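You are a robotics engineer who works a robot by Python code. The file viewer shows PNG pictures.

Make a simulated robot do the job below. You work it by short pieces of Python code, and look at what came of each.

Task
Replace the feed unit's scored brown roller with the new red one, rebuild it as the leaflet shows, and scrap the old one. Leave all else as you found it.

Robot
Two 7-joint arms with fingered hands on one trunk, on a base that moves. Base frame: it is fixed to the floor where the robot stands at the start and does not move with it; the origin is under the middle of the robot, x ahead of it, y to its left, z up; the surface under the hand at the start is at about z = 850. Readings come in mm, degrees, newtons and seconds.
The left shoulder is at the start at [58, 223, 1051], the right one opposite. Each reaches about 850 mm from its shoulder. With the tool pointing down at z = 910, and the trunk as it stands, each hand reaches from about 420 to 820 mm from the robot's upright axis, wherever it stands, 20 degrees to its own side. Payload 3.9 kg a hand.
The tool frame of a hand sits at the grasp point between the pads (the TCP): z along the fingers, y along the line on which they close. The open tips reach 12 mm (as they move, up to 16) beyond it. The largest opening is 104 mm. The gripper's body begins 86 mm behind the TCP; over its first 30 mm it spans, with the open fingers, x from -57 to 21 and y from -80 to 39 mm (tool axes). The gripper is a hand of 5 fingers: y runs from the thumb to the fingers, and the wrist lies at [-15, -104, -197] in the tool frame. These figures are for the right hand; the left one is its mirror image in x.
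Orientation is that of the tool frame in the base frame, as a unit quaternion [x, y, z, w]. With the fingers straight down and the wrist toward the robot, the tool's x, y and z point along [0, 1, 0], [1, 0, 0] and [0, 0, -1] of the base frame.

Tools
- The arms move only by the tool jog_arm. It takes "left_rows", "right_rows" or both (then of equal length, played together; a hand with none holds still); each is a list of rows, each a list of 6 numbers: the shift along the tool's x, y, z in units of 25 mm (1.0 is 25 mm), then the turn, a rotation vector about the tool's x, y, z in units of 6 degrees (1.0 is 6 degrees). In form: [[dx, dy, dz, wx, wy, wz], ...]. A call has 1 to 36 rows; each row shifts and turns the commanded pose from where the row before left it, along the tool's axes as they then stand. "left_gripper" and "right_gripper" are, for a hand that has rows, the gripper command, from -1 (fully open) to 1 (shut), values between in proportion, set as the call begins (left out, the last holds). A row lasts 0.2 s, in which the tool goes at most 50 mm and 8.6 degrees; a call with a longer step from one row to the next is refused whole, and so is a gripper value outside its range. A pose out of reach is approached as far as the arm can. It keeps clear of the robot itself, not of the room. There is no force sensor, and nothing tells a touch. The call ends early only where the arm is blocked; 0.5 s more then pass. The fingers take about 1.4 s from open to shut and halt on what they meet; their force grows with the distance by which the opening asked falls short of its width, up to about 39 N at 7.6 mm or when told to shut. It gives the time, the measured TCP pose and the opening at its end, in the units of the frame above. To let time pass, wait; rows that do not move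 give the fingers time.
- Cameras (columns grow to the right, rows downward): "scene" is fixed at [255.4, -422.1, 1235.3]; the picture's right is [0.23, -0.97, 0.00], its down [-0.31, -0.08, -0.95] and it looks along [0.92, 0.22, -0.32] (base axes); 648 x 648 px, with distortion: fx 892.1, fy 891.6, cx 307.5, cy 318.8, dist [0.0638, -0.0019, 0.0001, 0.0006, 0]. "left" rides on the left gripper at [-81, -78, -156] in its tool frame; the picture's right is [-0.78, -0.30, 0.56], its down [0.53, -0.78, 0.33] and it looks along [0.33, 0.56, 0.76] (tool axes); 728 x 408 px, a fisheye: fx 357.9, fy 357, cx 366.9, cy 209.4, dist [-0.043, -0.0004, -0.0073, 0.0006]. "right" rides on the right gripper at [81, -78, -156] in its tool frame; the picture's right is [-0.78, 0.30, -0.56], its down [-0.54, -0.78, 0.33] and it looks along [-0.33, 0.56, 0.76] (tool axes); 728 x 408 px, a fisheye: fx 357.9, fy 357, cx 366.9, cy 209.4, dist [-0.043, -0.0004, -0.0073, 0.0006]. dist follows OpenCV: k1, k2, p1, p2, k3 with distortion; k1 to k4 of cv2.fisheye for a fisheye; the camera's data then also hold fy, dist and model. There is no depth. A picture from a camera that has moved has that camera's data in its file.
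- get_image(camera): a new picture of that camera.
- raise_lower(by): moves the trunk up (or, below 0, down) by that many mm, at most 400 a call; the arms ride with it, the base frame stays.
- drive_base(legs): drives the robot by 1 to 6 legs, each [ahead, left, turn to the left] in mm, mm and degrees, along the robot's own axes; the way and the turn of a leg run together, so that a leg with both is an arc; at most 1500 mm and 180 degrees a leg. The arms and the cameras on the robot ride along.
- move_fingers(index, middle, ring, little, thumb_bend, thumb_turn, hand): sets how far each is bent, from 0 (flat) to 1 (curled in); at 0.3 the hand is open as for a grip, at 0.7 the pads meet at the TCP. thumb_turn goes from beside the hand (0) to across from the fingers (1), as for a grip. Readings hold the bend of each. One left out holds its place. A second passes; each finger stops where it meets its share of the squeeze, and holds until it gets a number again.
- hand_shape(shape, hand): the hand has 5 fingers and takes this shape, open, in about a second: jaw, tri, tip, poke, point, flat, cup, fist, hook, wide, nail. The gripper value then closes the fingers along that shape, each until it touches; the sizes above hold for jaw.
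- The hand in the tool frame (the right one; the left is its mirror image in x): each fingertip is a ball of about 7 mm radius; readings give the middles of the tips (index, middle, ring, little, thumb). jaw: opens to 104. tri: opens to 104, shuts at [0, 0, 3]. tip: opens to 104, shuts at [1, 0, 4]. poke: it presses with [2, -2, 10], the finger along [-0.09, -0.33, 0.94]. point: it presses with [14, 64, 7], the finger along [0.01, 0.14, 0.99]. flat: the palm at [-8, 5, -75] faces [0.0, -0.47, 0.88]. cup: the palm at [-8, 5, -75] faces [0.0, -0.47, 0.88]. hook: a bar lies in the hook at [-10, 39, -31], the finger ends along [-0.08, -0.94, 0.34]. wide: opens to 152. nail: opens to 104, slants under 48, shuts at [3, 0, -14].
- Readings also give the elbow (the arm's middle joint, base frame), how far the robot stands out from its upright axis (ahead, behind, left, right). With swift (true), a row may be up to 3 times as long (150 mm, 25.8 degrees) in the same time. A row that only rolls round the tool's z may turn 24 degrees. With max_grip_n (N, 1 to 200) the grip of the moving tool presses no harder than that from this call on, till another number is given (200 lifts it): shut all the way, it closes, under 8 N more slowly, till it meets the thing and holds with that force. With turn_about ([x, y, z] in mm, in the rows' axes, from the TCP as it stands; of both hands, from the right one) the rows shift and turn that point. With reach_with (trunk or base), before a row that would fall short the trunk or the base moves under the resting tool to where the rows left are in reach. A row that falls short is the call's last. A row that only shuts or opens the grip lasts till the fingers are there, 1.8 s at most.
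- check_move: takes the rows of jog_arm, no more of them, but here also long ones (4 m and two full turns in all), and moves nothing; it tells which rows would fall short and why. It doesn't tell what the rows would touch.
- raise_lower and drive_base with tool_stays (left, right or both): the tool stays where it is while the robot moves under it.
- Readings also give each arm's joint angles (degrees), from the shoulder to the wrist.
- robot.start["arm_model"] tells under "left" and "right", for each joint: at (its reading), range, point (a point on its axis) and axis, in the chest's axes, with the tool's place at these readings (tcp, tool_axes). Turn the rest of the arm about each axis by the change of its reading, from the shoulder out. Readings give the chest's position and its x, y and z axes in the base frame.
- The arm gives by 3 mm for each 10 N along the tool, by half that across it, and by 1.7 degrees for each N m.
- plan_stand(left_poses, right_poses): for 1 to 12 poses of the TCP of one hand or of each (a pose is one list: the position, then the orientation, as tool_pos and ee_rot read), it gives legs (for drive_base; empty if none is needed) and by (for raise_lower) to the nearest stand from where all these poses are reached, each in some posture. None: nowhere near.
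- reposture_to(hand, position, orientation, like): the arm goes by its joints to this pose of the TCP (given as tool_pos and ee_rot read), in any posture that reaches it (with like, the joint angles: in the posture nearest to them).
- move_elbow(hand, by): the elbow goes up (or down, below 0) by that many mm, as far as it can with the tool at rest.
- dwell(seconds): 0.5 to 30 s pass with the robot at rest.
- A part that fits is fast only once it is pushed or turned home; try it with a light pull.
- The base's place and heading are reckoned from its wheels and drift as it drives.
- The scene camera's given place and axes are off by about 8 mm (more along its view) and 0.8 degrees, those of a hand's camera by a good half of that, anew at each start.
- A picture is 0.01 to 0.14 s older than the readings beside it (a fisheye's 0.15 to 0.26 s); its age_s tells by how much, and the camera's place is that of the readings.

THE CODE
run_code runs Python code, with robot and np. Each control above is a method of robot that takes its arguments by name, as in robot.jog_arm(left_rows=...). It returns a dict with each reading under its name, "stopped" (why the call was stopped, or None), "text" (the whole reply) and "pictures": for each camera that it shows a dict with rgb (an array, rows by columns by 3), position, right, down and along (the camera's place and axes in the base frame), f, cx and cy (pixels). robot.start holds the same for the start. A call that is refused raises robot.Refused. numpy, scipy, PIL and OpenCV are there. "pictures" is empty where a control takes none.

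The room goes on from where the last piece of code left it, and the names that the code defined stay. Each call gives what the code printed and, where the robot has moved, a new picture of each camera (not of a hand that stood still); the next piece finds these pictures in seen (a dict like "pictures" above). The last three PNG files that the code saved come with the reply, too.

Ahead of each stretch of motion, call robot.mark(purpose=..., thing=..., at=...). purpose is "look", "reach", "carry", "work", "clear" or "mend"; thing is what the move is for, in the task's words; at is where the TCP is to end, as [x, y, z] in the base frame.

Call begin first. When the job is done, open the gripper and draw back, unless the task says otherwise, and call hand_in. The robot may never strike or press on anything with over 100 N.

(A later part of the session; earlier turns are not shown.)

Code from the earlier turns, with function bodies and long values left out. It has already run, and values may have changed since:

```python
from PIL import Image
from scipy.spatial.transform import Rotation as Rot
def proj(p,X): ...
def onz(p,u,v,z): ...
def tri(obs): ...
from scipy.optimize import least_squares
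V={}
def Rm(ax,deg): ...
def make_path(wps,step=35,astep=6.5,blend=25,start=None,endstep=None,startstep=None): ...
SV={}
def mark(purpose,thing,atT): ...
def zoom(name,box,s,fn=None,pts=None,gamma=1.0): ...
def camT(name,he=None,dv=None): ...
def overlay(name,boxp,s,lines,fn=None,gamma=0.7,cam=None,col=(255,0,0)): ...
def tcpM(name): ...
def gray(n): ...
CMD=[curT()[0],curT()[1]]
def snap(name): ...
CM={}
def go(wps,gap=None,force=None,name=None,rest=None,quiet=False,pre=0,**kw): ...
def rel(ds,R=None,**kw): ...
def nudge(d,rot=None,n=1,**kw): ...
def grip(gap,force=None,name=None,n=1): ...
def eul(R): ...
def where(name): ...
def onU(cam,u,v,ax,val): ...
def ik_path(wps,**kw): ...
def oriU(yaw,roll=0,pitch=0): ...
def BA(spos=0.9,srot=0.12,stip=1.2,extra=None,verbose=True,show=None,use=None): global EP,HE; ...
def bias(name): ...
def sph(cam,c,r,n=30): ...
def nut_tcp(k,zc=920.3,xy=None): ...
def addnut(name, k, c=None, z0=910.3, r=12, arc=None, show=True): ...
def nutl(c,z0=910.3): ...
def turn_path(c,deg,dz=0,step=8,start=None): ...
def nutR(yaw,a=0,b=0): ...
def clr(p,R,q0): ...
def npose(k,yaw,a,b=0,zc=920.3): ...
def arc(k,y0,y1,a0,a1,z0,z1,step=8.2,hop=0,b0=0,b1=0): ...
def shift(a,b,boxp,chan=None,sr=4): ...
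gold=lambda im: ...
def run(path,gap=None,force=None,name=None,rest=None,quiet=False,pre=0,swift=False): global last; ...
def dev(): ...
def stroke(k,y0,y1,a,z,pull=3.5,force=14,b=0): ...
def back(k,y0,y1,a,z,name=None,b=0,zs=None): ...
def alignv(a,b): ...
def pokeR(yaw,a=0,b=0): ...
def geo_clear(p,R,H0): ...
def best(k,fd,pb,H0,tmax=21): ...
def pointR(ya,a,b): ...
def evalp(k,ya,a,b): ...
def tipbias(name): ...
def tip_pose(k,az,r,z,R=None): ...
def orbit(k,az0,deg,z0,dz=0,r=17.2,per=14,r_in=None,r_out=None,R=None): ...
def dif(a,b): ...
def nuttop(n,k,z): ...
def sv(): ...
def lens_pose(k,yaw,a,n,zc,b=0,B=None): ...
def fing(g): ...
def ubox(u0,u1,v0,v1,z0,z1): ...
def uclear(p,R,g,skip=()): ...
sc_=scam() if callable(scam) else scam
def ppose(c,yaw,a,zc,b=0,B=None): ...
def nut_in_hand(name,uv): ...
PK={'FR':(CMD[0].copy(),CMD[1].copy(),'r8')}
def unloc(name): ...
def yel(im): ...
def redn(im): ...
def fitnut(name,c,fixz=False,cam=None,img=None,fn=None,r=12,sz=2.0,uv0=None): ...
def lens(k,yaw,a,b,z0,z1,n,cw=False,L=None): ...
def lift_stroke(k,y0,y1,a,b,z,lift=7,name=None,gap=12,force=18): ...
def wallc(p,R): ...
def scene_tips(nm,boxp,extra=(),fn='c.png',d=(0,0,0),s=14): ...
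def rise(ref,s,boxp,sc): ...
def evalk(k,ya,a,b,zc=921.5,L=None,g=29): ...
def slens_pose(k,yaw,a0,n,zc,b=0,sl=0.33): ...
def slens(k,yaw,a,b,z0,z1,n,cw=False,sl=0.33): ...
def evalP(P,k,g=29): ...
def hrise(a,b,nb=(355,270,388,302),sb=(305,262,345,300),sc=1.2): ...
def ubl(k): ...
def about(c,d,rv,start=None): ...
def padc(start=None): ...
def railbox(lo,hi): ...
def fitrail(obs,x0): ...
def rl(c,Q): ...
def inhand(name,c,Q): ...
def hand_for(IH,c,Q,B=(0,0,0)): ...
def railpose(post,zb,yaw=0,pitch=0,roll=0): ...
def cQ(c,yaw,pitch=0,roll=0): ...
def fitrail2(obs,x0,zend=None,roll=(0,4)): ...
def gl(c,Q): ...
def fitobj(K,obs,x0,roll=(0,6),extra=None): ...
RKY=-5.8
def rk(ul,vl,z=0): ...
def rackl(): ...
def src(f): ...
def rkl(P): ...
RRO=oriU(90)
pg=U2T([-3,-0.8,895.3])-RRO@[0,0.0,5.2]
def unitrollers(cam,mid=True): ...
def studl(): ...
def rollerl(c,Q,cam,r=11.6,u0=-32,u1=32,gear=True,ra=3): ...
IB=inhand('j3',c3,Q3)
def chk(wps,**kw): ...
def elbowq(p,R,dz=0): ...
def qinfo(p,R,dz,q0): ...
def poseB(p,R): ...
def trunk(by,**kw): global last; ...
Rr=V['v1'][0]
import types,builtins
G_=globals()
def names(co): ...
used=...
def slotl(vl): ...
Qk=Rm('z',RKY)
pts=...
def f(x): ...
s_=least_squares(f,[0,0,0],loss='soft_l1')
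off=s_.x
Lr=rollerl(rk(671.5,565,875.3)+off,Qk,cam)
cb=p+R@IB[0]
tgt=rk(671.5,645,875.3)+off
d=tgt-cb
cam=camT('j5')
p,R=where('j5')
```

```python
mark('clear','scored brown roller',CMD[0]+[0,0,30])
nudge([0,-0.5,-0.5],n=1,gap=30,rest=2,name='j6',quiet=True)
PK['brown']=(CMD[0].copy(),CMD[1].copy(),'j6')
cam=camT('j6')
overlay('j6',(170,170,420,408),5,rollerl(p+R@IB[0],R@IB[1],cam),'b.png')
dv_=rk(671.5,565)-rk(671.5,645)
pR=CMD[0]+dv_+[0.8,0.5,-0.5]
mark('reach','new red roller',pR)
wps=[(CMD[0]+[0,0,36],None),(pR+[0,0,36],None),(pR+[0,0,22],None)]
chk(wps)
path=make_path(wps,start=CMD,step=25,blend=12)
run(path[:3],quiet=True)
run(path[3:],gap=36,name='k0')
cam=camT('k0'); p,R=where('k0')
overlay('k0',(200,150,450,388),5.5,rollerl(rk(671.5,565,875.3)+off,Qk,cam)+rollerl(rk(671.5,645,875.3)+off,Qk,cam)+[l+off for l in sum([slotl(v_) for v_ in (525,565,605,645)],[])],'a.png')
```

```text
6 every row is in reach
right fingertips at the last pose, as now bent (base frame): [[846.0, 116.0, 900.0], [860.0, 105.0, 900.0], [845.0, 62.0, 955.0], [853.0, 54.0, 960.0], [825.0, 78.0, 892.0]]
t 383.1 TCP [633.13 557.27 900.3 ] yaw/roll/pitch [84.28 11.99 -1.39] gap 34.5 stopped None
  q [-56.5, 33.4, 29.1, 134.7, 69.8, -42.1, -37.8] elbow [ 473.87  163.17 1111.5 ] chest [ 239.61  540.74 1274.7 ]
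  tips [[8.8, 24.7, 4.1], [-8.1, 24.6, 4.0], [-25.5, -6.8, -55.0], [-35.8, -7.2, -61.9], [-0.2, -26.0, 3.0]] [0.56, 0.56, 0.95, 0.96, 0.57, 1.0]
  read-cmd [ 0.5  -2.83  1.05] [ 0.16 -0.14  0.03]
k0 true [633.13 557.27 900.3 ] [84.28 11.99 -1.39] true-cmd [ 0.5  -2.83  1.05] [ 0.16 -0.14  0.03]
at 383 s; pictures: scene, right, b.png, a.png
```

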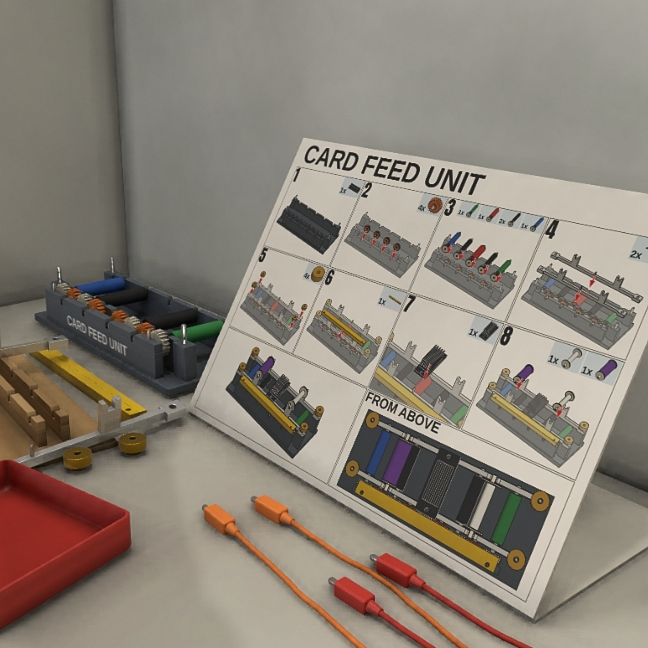

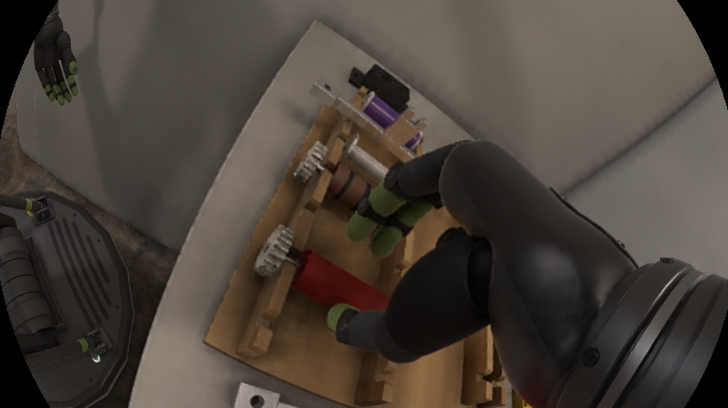

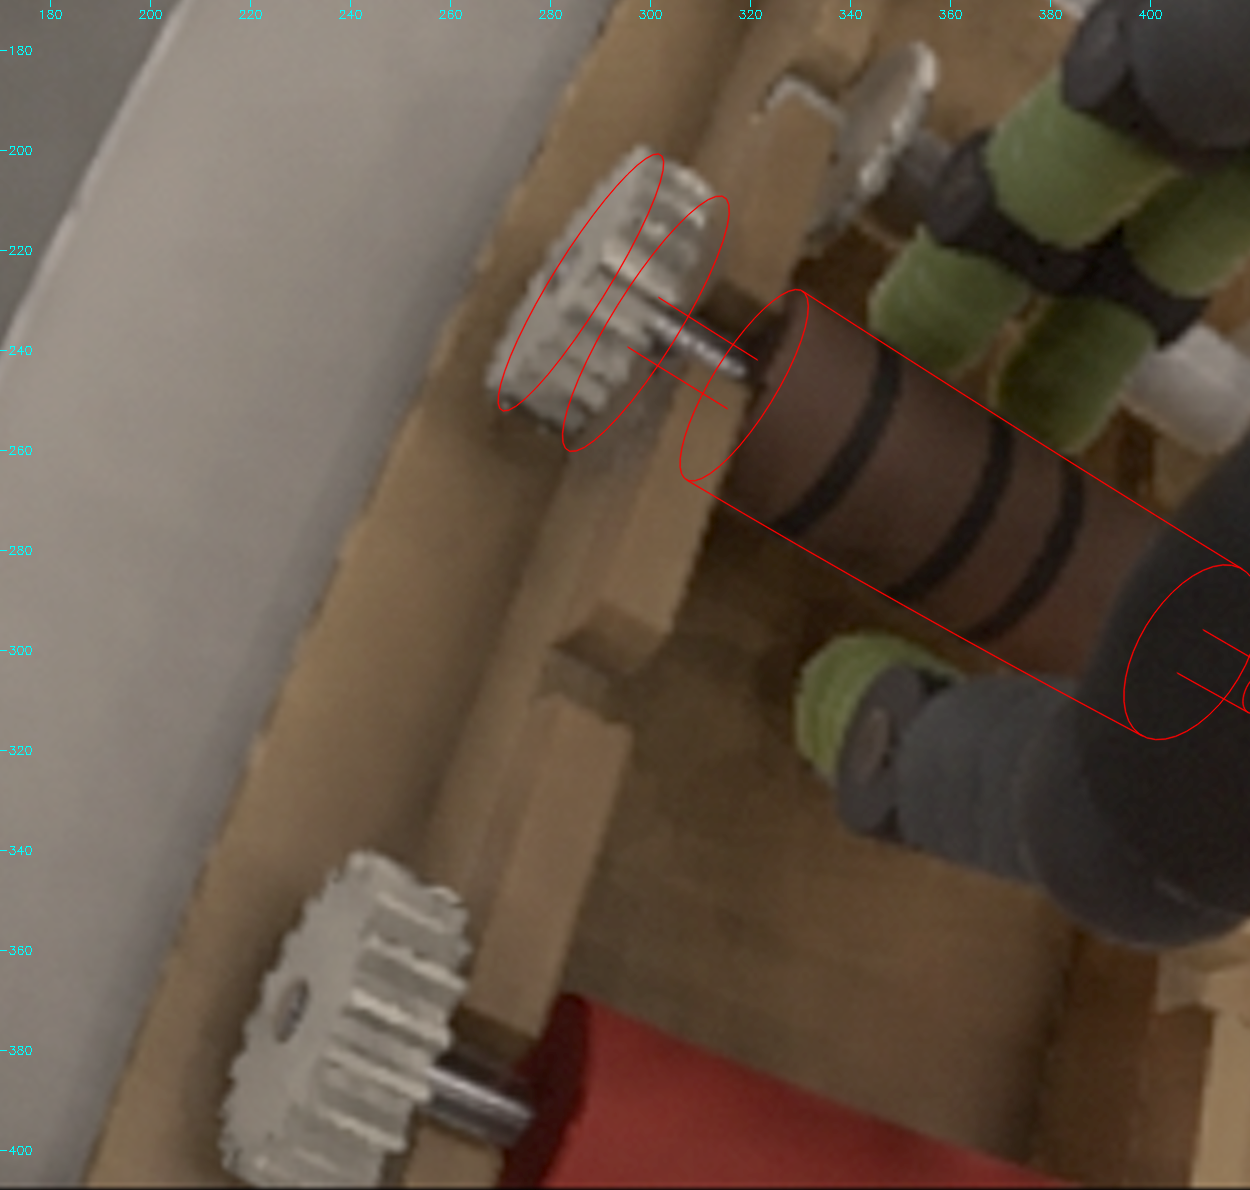

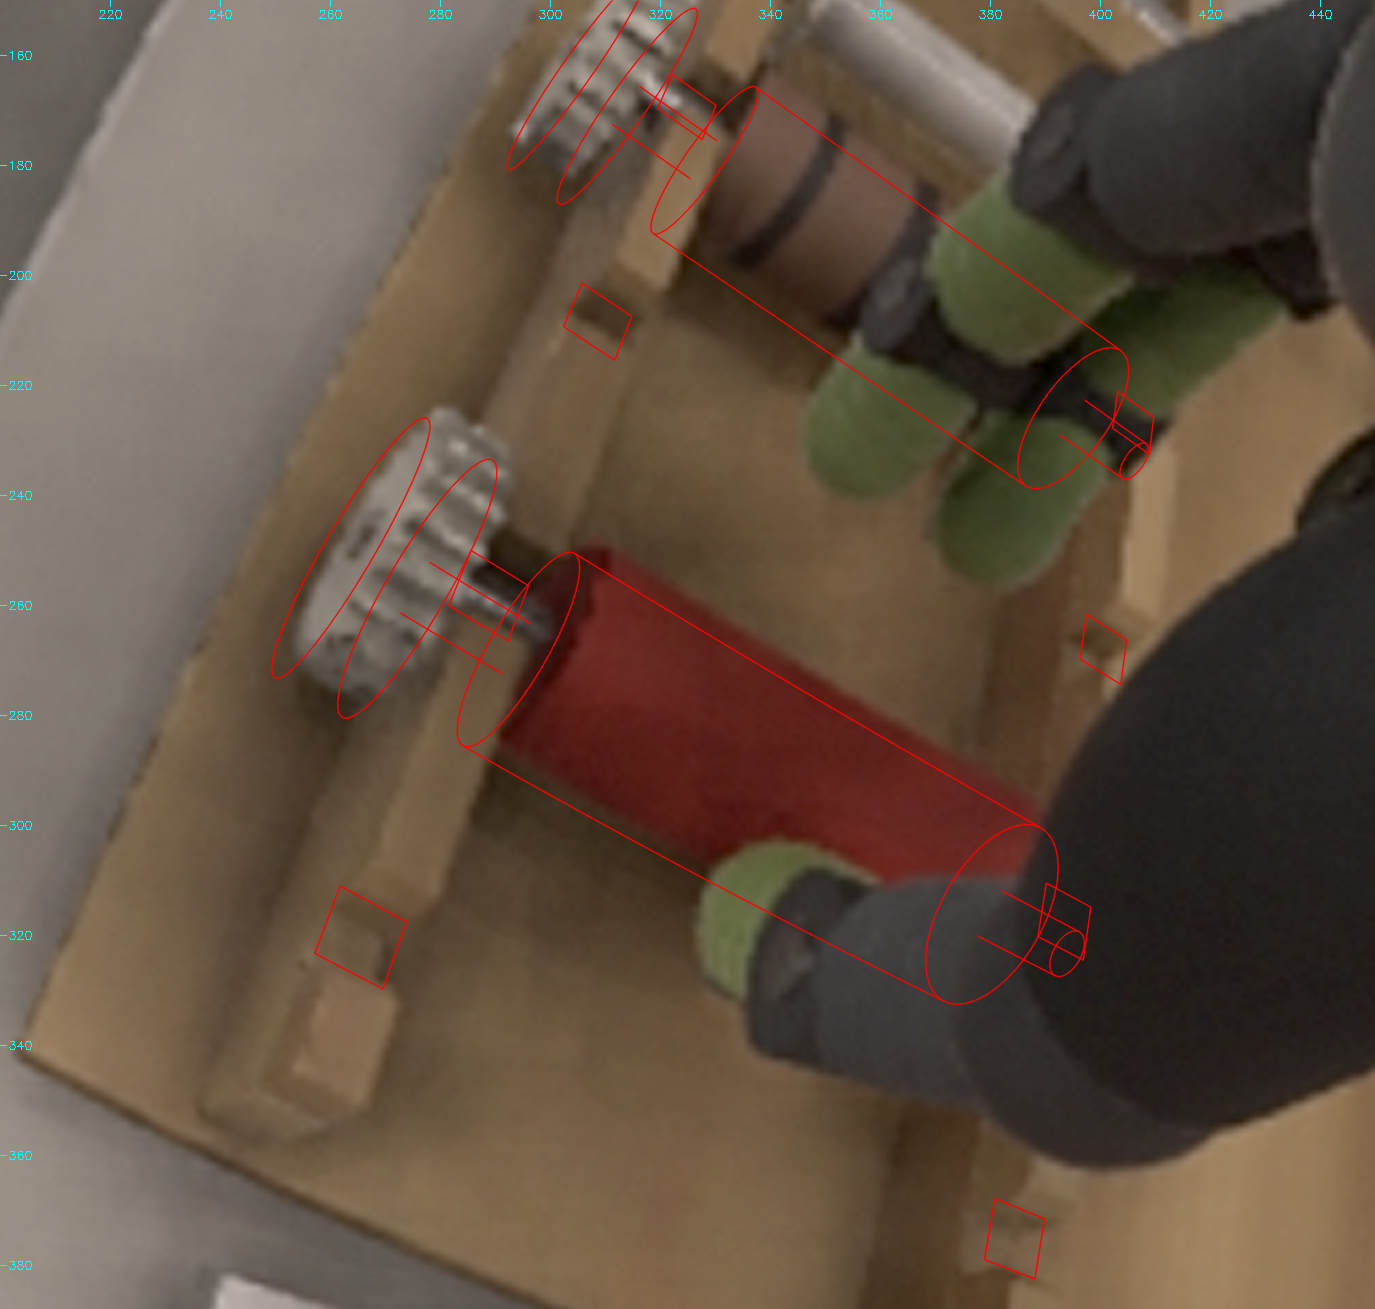

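```python
X,res=tri([(camT('k0'),265.5,248.5),(camT('j4'),200.5,365.5),(camT('j5'),224.5,372.5),(camT('j6'),228,372.5)]); print(X,res,rkl(X))
cr=X+Qk@[52.5,0,0]; print(cr)
for z_ in (873,875,877): print(z_, rkl(onz(cam,265.5,248.5,z_)))
cr=onz(cam,265.5,248.5,875)+Qk@[52.5,0,0]
overlay('k0',(230,200,420,340),7,rollerl(cr,Qk,cam),'a.png')
print(R.T@(cr-p), 'want',[-4.3,0.8,4.8])
d=cr-(p+R@[-4.3,0.8,4.8]); print(d)
```

```text
[586.55 562.64 874.39] [array([-1.1, -0.8]), array([1.9, 0.2]), array([-2.1,  0.4]), array([1.5, 0.4])] [617.7  565.9  874.39]
[638.78 557.33 874.39]
873 [618.73 566.81 873.  ]
875 [618.33 565.45 875.  ]
877 [617.92 564.09 877.  ]
[-6.15 -5.13 24.8 ] want [-4.3, 0.8, 4.8]
[  1.76  -1.8  -20.79]
at 383 s; pictures: a.png
```

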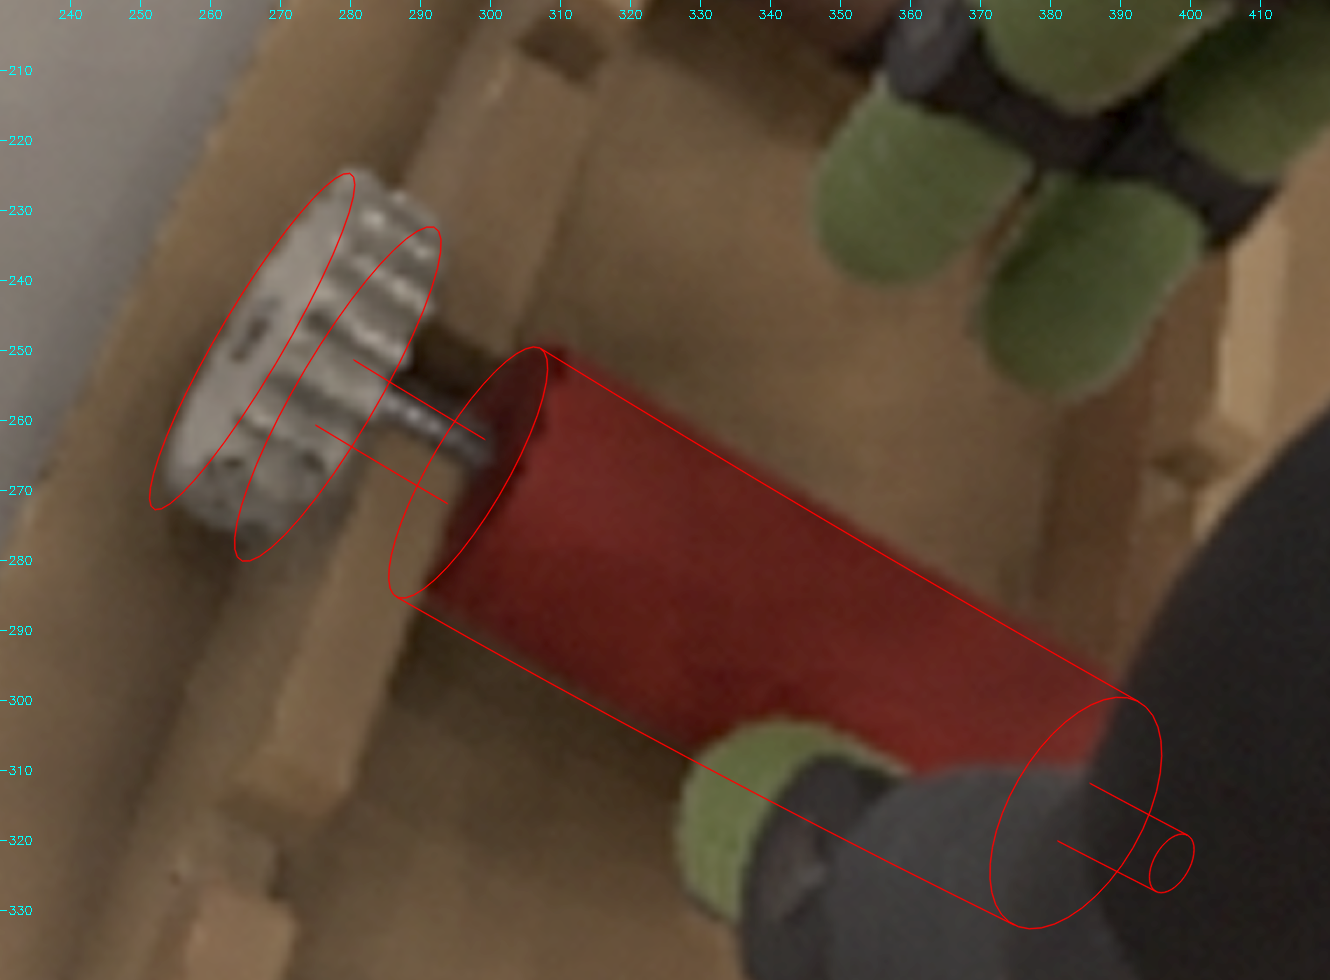

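```python
rel([[1.8,-1.3,-20.8]],step=12,endstep=4,quiet=True,rest=1)
grip(17,18,name='k1',n=1)
mark('carry','new red roller',pg)
z0=CMD[0].copy()
run([(z0+[0,0,d],CMD[1]) for d in (2,6,12,20,30)],name='k2')
ims=[]
for n in ('k1','k2'):
    cam=camT(n); p,R=tcpM(n); ims.append(overlay(n,(250,190,420,330),5,rollerl(p+R@IB[0],R@IB[1],cam)))
Image.fromarray(np.hstack(ims)).save('a.png')
```

```text
t 385.6 TCP [635.01 556.14 878.9 ] yaw/roll/pitch [84.29 11.85 -1.31] gap 20.9 stopped None
  q [-53.7, 29.8, 27.5, 131.1, 70.8, -43.7, -43.5] elbow [ 458.39  172.24 1093.4 ] chest [ 239.24  541.1  1274.7 ]
  tips [[7.4, 17.5, 4.4], [-8.4, 18.0, 4.0], [-24.6, -7.6, -59.9], [-34.5, -7.9, -66.0], [0.5, -15.9, 1.7]] [0.62, 0.62, 0.98, 0.99, 0.63, 1.0]
  read-cmd [ 0.58 -2.66  0.45] [ 0.02 -0.06  0.04]
t 387.1 TCP [636.46 557.03 910.3 ] yaw/roll/pitch [84.29 11.85 -1.31] gap 20.8 stopped None
  q [-54.9, 31.0, 31.6, 135.6, 70.8, -46.4, -38.6] elbow [ 466.42  165.28 1105.1 ] chest [ 239.27  540.87 1274.6 ]
  tips [[9.3, 17.1, 3.7], [-7.6, 16.6, 4.4], [-24.8, -4.0, -65.0], [-36.7, -5.8, -69.8], [0.5, -15.9, 1.7]] [0.63, 0.62, 1.0, 1.0, 0.63, 1.0]
  read-cmd [ 2.03 -1.76  1.85] [ 0.02 -0.06  0.04]
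at 387 s; pictures: scene, right, a.png
```

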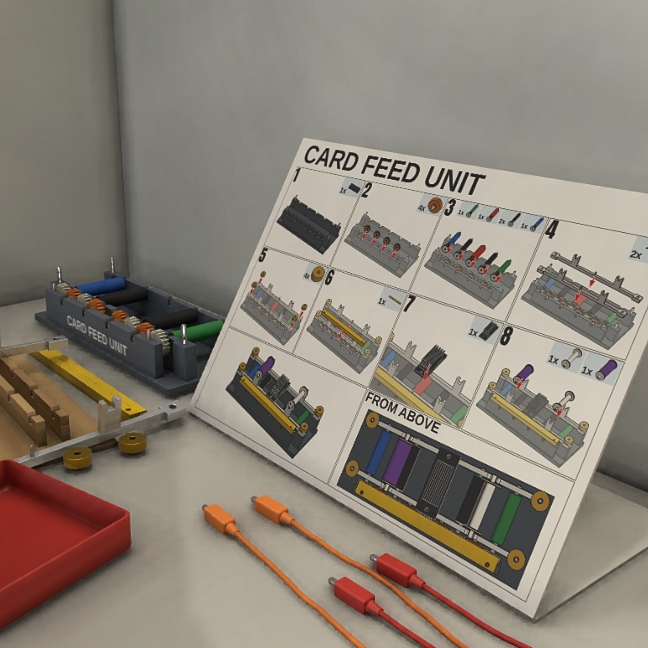

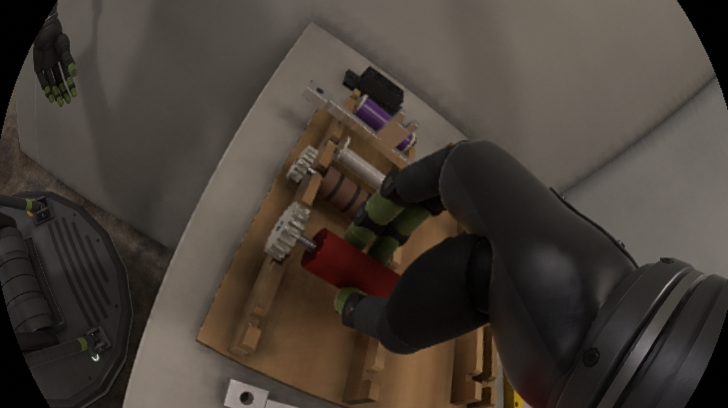

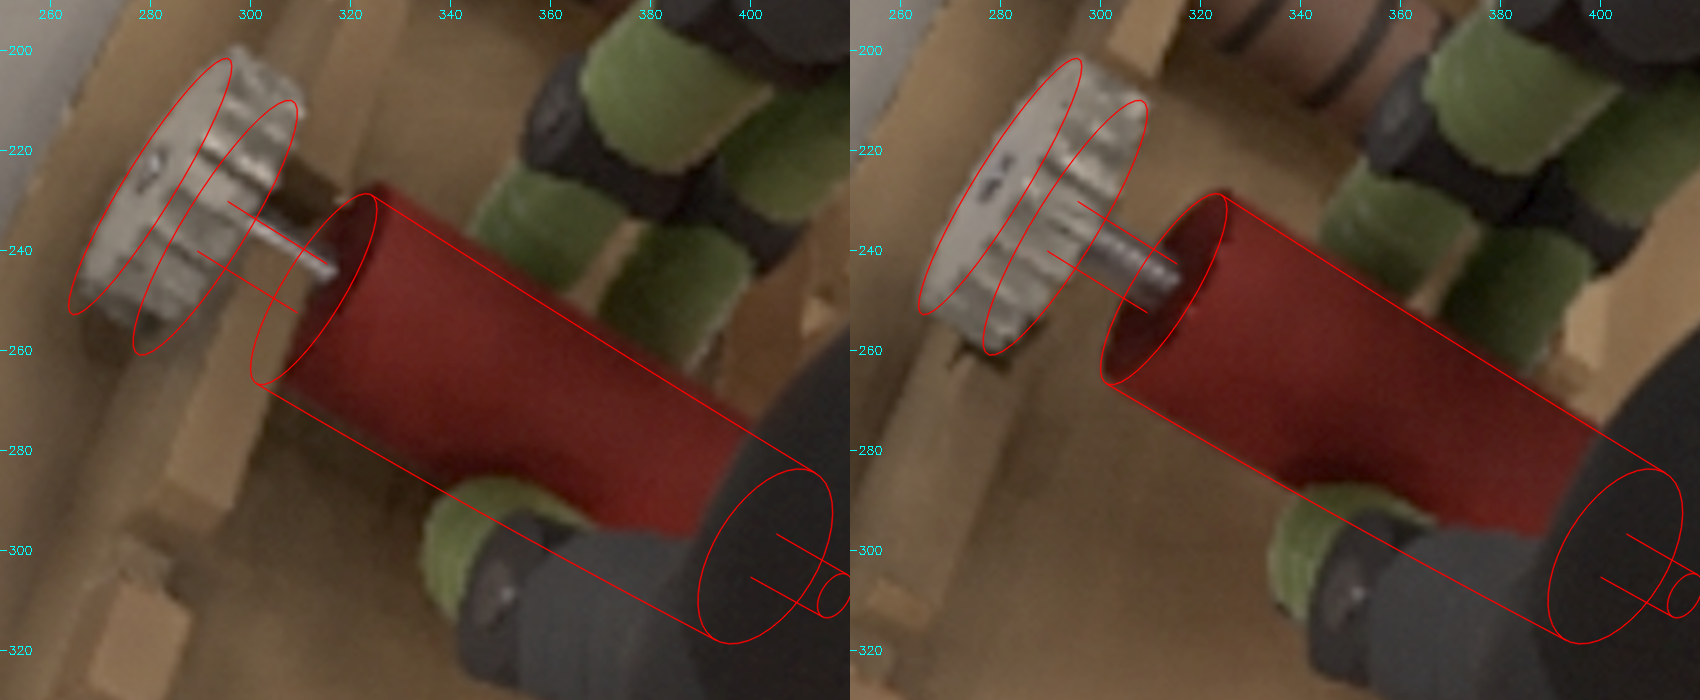

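```python
pj3,Rj3=CM['j3']
hov=pj3+[0,0,0]
wps=[(CMD[0]+[15,5,28],None),(np.array([800,630,962.]),RRO),(hov+[-25,-3,25],RRO),(hov,RRO)]
ik_path(wps); chk(wps+[(hov-[0,0,33],RRO)]);
```

```text
14 rows; leaflet 68 wall 57 ikerr 0.0 end q [ 46.  47. -16.  44.  76. -74. -63.] elbow [ 738.  448. 1132.]
15 every row is in reach
right fingertips at the last pose, as now bent (base frame): [[1214.0, 21.0, 898.0], [1227.0, 11.0, 898.0], [1229.0, -16.0, 967.0], [1238.0, -25.0, 972.0], [1202.0, -11.0, 899.0]]
at 387 s; pictures: scene
```

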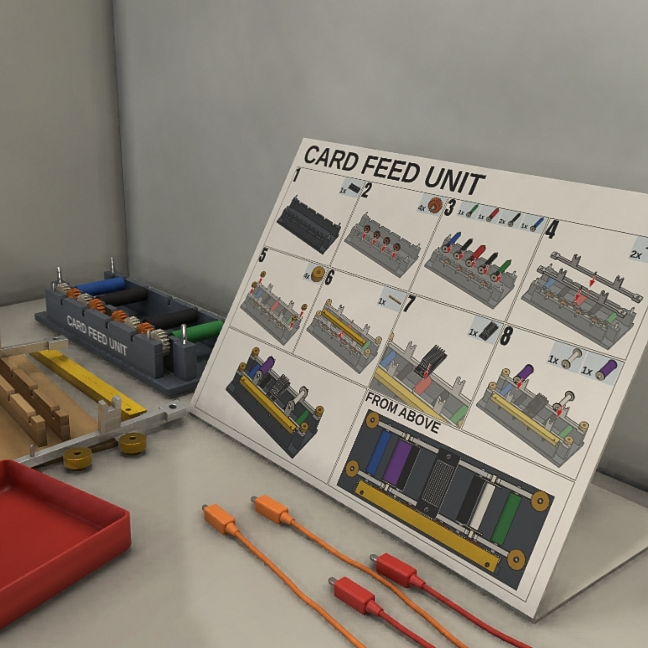

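```python
go(wps,name='k3',step=38)
cam=camT('k3'); p,R=where('k3')
a=overlay('k3',(200,130,440,370),4,rollerl(p+R@IB[0],R@IB[1],cam)+unitrollers(cam,False))
pp,RR=tcpM('j3'); cj=camT('j3')
b=overlay('j3',(200,130,440,370),4,rollerl(pp+RR@IB[0],RR@IB[1],cj)+unitrollers(cj,False))
Image.fromarray(np.hstack([a,b])).save('a.png')
a=overlay(SV['k3'],(80,250,190,340),9,rollerl(p+R@IB[0],R@IB[1],sc_),cam=sc_)
b=overlay(SV['j3'],(80,250,190,340),9,rollerl(pp+RR@IB[0],RR@IB[1],sc_),cam=sc_)
Image.fromarray(np.hstack([a,b])).save('b.png')
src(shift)
```

```text
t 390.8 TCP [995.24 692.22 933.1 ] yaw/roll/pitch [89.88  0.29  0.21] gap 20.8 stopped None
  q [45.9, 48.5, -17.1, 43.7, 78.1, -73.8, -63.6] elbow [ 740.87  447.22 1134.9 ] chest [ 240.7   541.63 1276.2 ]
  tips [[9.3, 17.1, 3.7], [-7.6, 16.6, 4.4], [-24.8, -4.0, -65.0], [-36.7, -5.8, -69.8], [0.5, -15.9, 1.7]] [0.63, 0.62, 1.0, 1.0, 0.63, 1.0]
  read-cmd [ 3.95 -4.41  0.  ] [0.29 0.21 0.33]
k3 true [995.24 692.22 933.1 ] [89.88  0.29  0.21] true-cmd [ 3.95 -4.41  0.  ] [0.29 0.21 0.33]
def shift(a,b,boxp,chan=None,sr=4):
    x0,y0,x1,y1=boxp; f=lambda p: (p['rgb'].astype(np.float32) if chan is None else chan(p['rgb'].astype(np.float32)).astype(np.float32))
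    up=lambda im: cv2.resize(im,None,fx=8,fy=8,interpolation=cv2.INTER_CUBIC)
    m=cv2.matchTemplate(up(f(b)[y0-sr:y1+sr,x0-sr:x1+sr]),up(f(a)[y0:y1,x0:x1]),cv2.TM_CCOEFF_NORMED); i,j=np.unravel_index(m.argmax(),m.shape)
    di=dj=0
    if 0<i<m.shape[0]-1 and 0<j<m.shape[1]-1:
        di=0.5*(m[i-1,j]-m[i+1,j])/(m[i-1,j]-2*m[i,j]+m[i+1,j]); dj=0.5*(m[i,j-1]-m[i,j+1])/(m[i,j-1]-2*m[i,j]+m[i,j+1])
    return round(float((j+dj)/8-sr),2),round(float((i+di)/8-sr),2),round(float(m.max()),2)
at 391 s; pictures: scene, right, a.png, b.png
```

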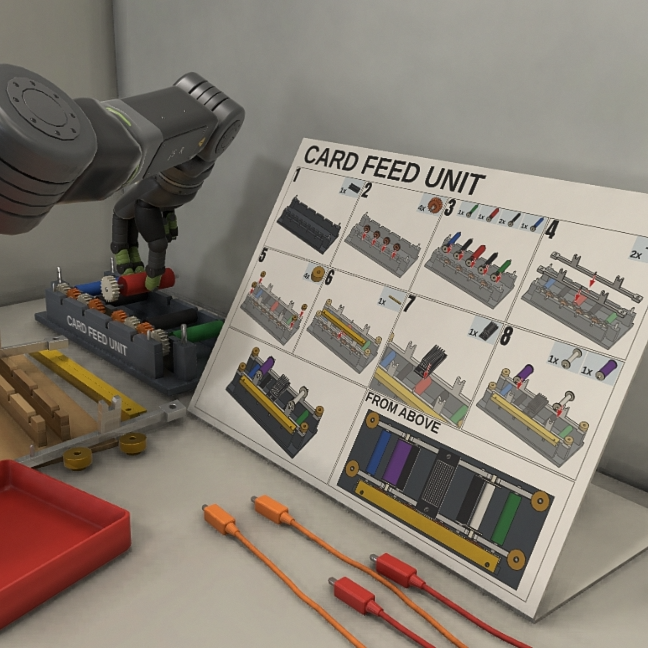

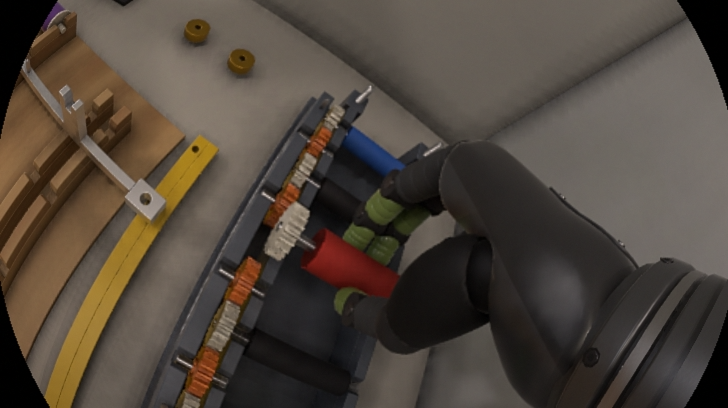

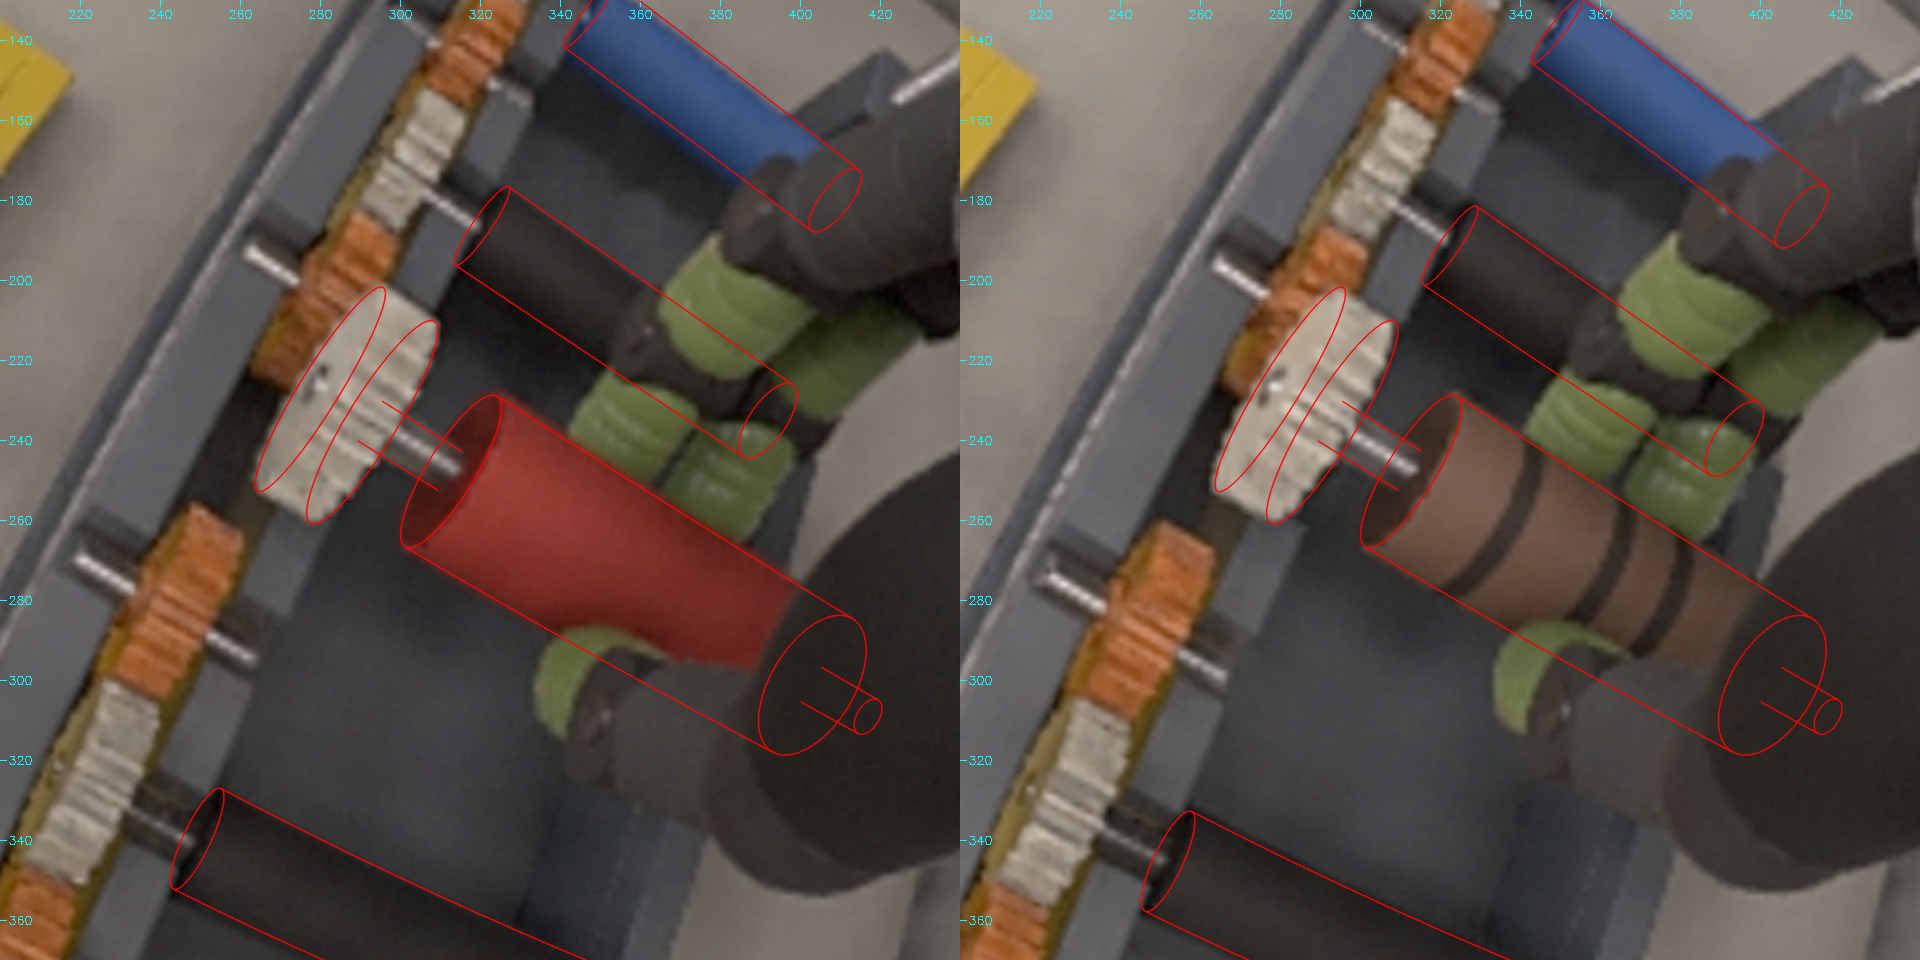

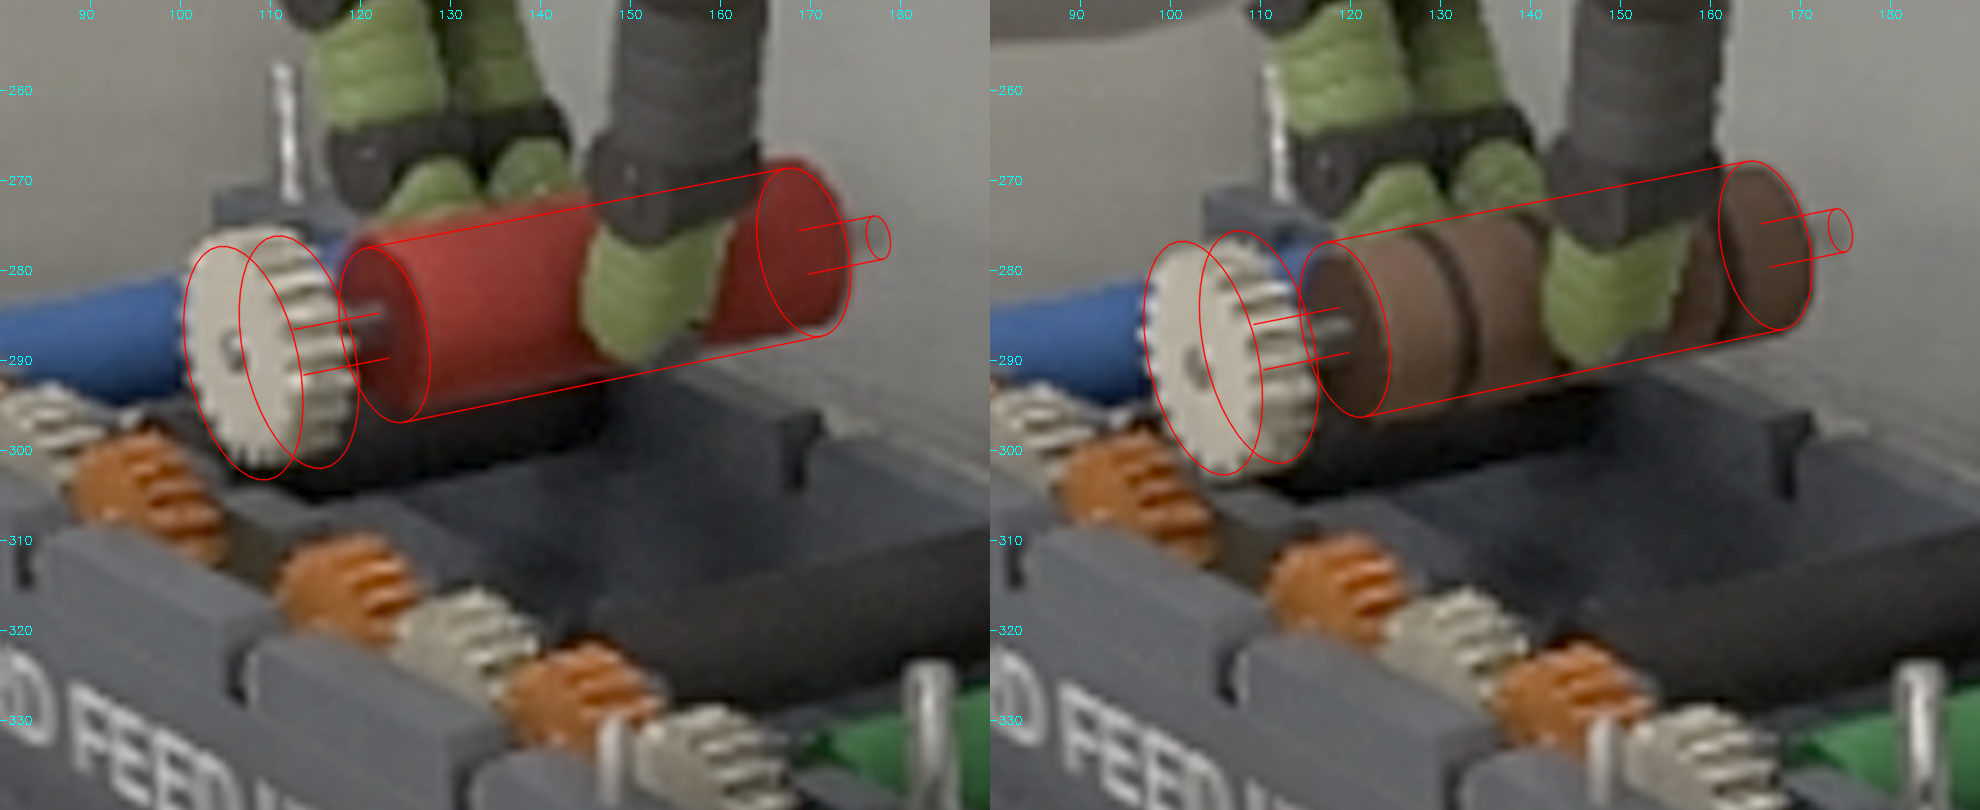

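```python
pk,Rk_=tcpM('k3')
dxy=pp-pk; dxy[2]=0; print(dxy)
rv=Rot.from_matrix(RR@Rk_.T).as_rotvec()*0.7
Rn=Rot.from_rotvec(rv).as_matrix()@CMD[1]
z0=CMD[0]+dxy
run([(CMD[0]+dxy*0.7+[0,0,-6],Rn)]+[(z0+[0,0,-d],Rn) for d in (13,17,20,22.5,25,27,29,30.5)],name='k4')
cam=camT('k4'); p,R=where('k4')
a=overlay('k4',(200,130,440,370),4,rollerl(p+R@IB[0],R@IB[1],cam)+unitrollers(cam,False))
b=overlay('j2',(200,130,440,370),4,unitrollers(camT('j2')))
Image.fromarray(np.hstack([a,b])).save('a.png')
a=zoom(SV['k4'],(80,270,190,350),9); b=zoom(SV['j2'],(80,270,190,350),9)
Image.fromarray(np.hstack([a,b])).save('b.png')
```

```text
[-3.04  2.27  0.  ]
t 393.1 TCP [990.32 696.83 906.3 ] yaw/roll/pitch [89.73 -0.01 -0.36] gap 20.5 stopped None
  q [44.0, 46.8, -16.9, 42.3, 77.7, -70.9, -65.4] elbow [ 735.76  449.99 1125.1 ] chest [ 241.    541.72 1276.2 ]
  tips [[9.3, 17.1, 3.7], [-9.7, 16.8, 2.7], [-25.3, -4.3, -66.1], [-36.9, -5.1, -69.6], [0.5, -15.9, 1.7]] [0.63, 0.63, 1.0, 1.0, 0.63, 1.0]
  read-cmd [ 2.07 -2.06  3.7 ] [ 0.2  -0.21  0.21]
k4 true [990.32 696.83 906.3 ] [89.73 -0.01 -0.36] true-cmd [ 2.07 -2.06  3.7 ] [ 0.2  -0.21  0.21]
at 393 s; pictures: scene, right, a.png, b.png
```

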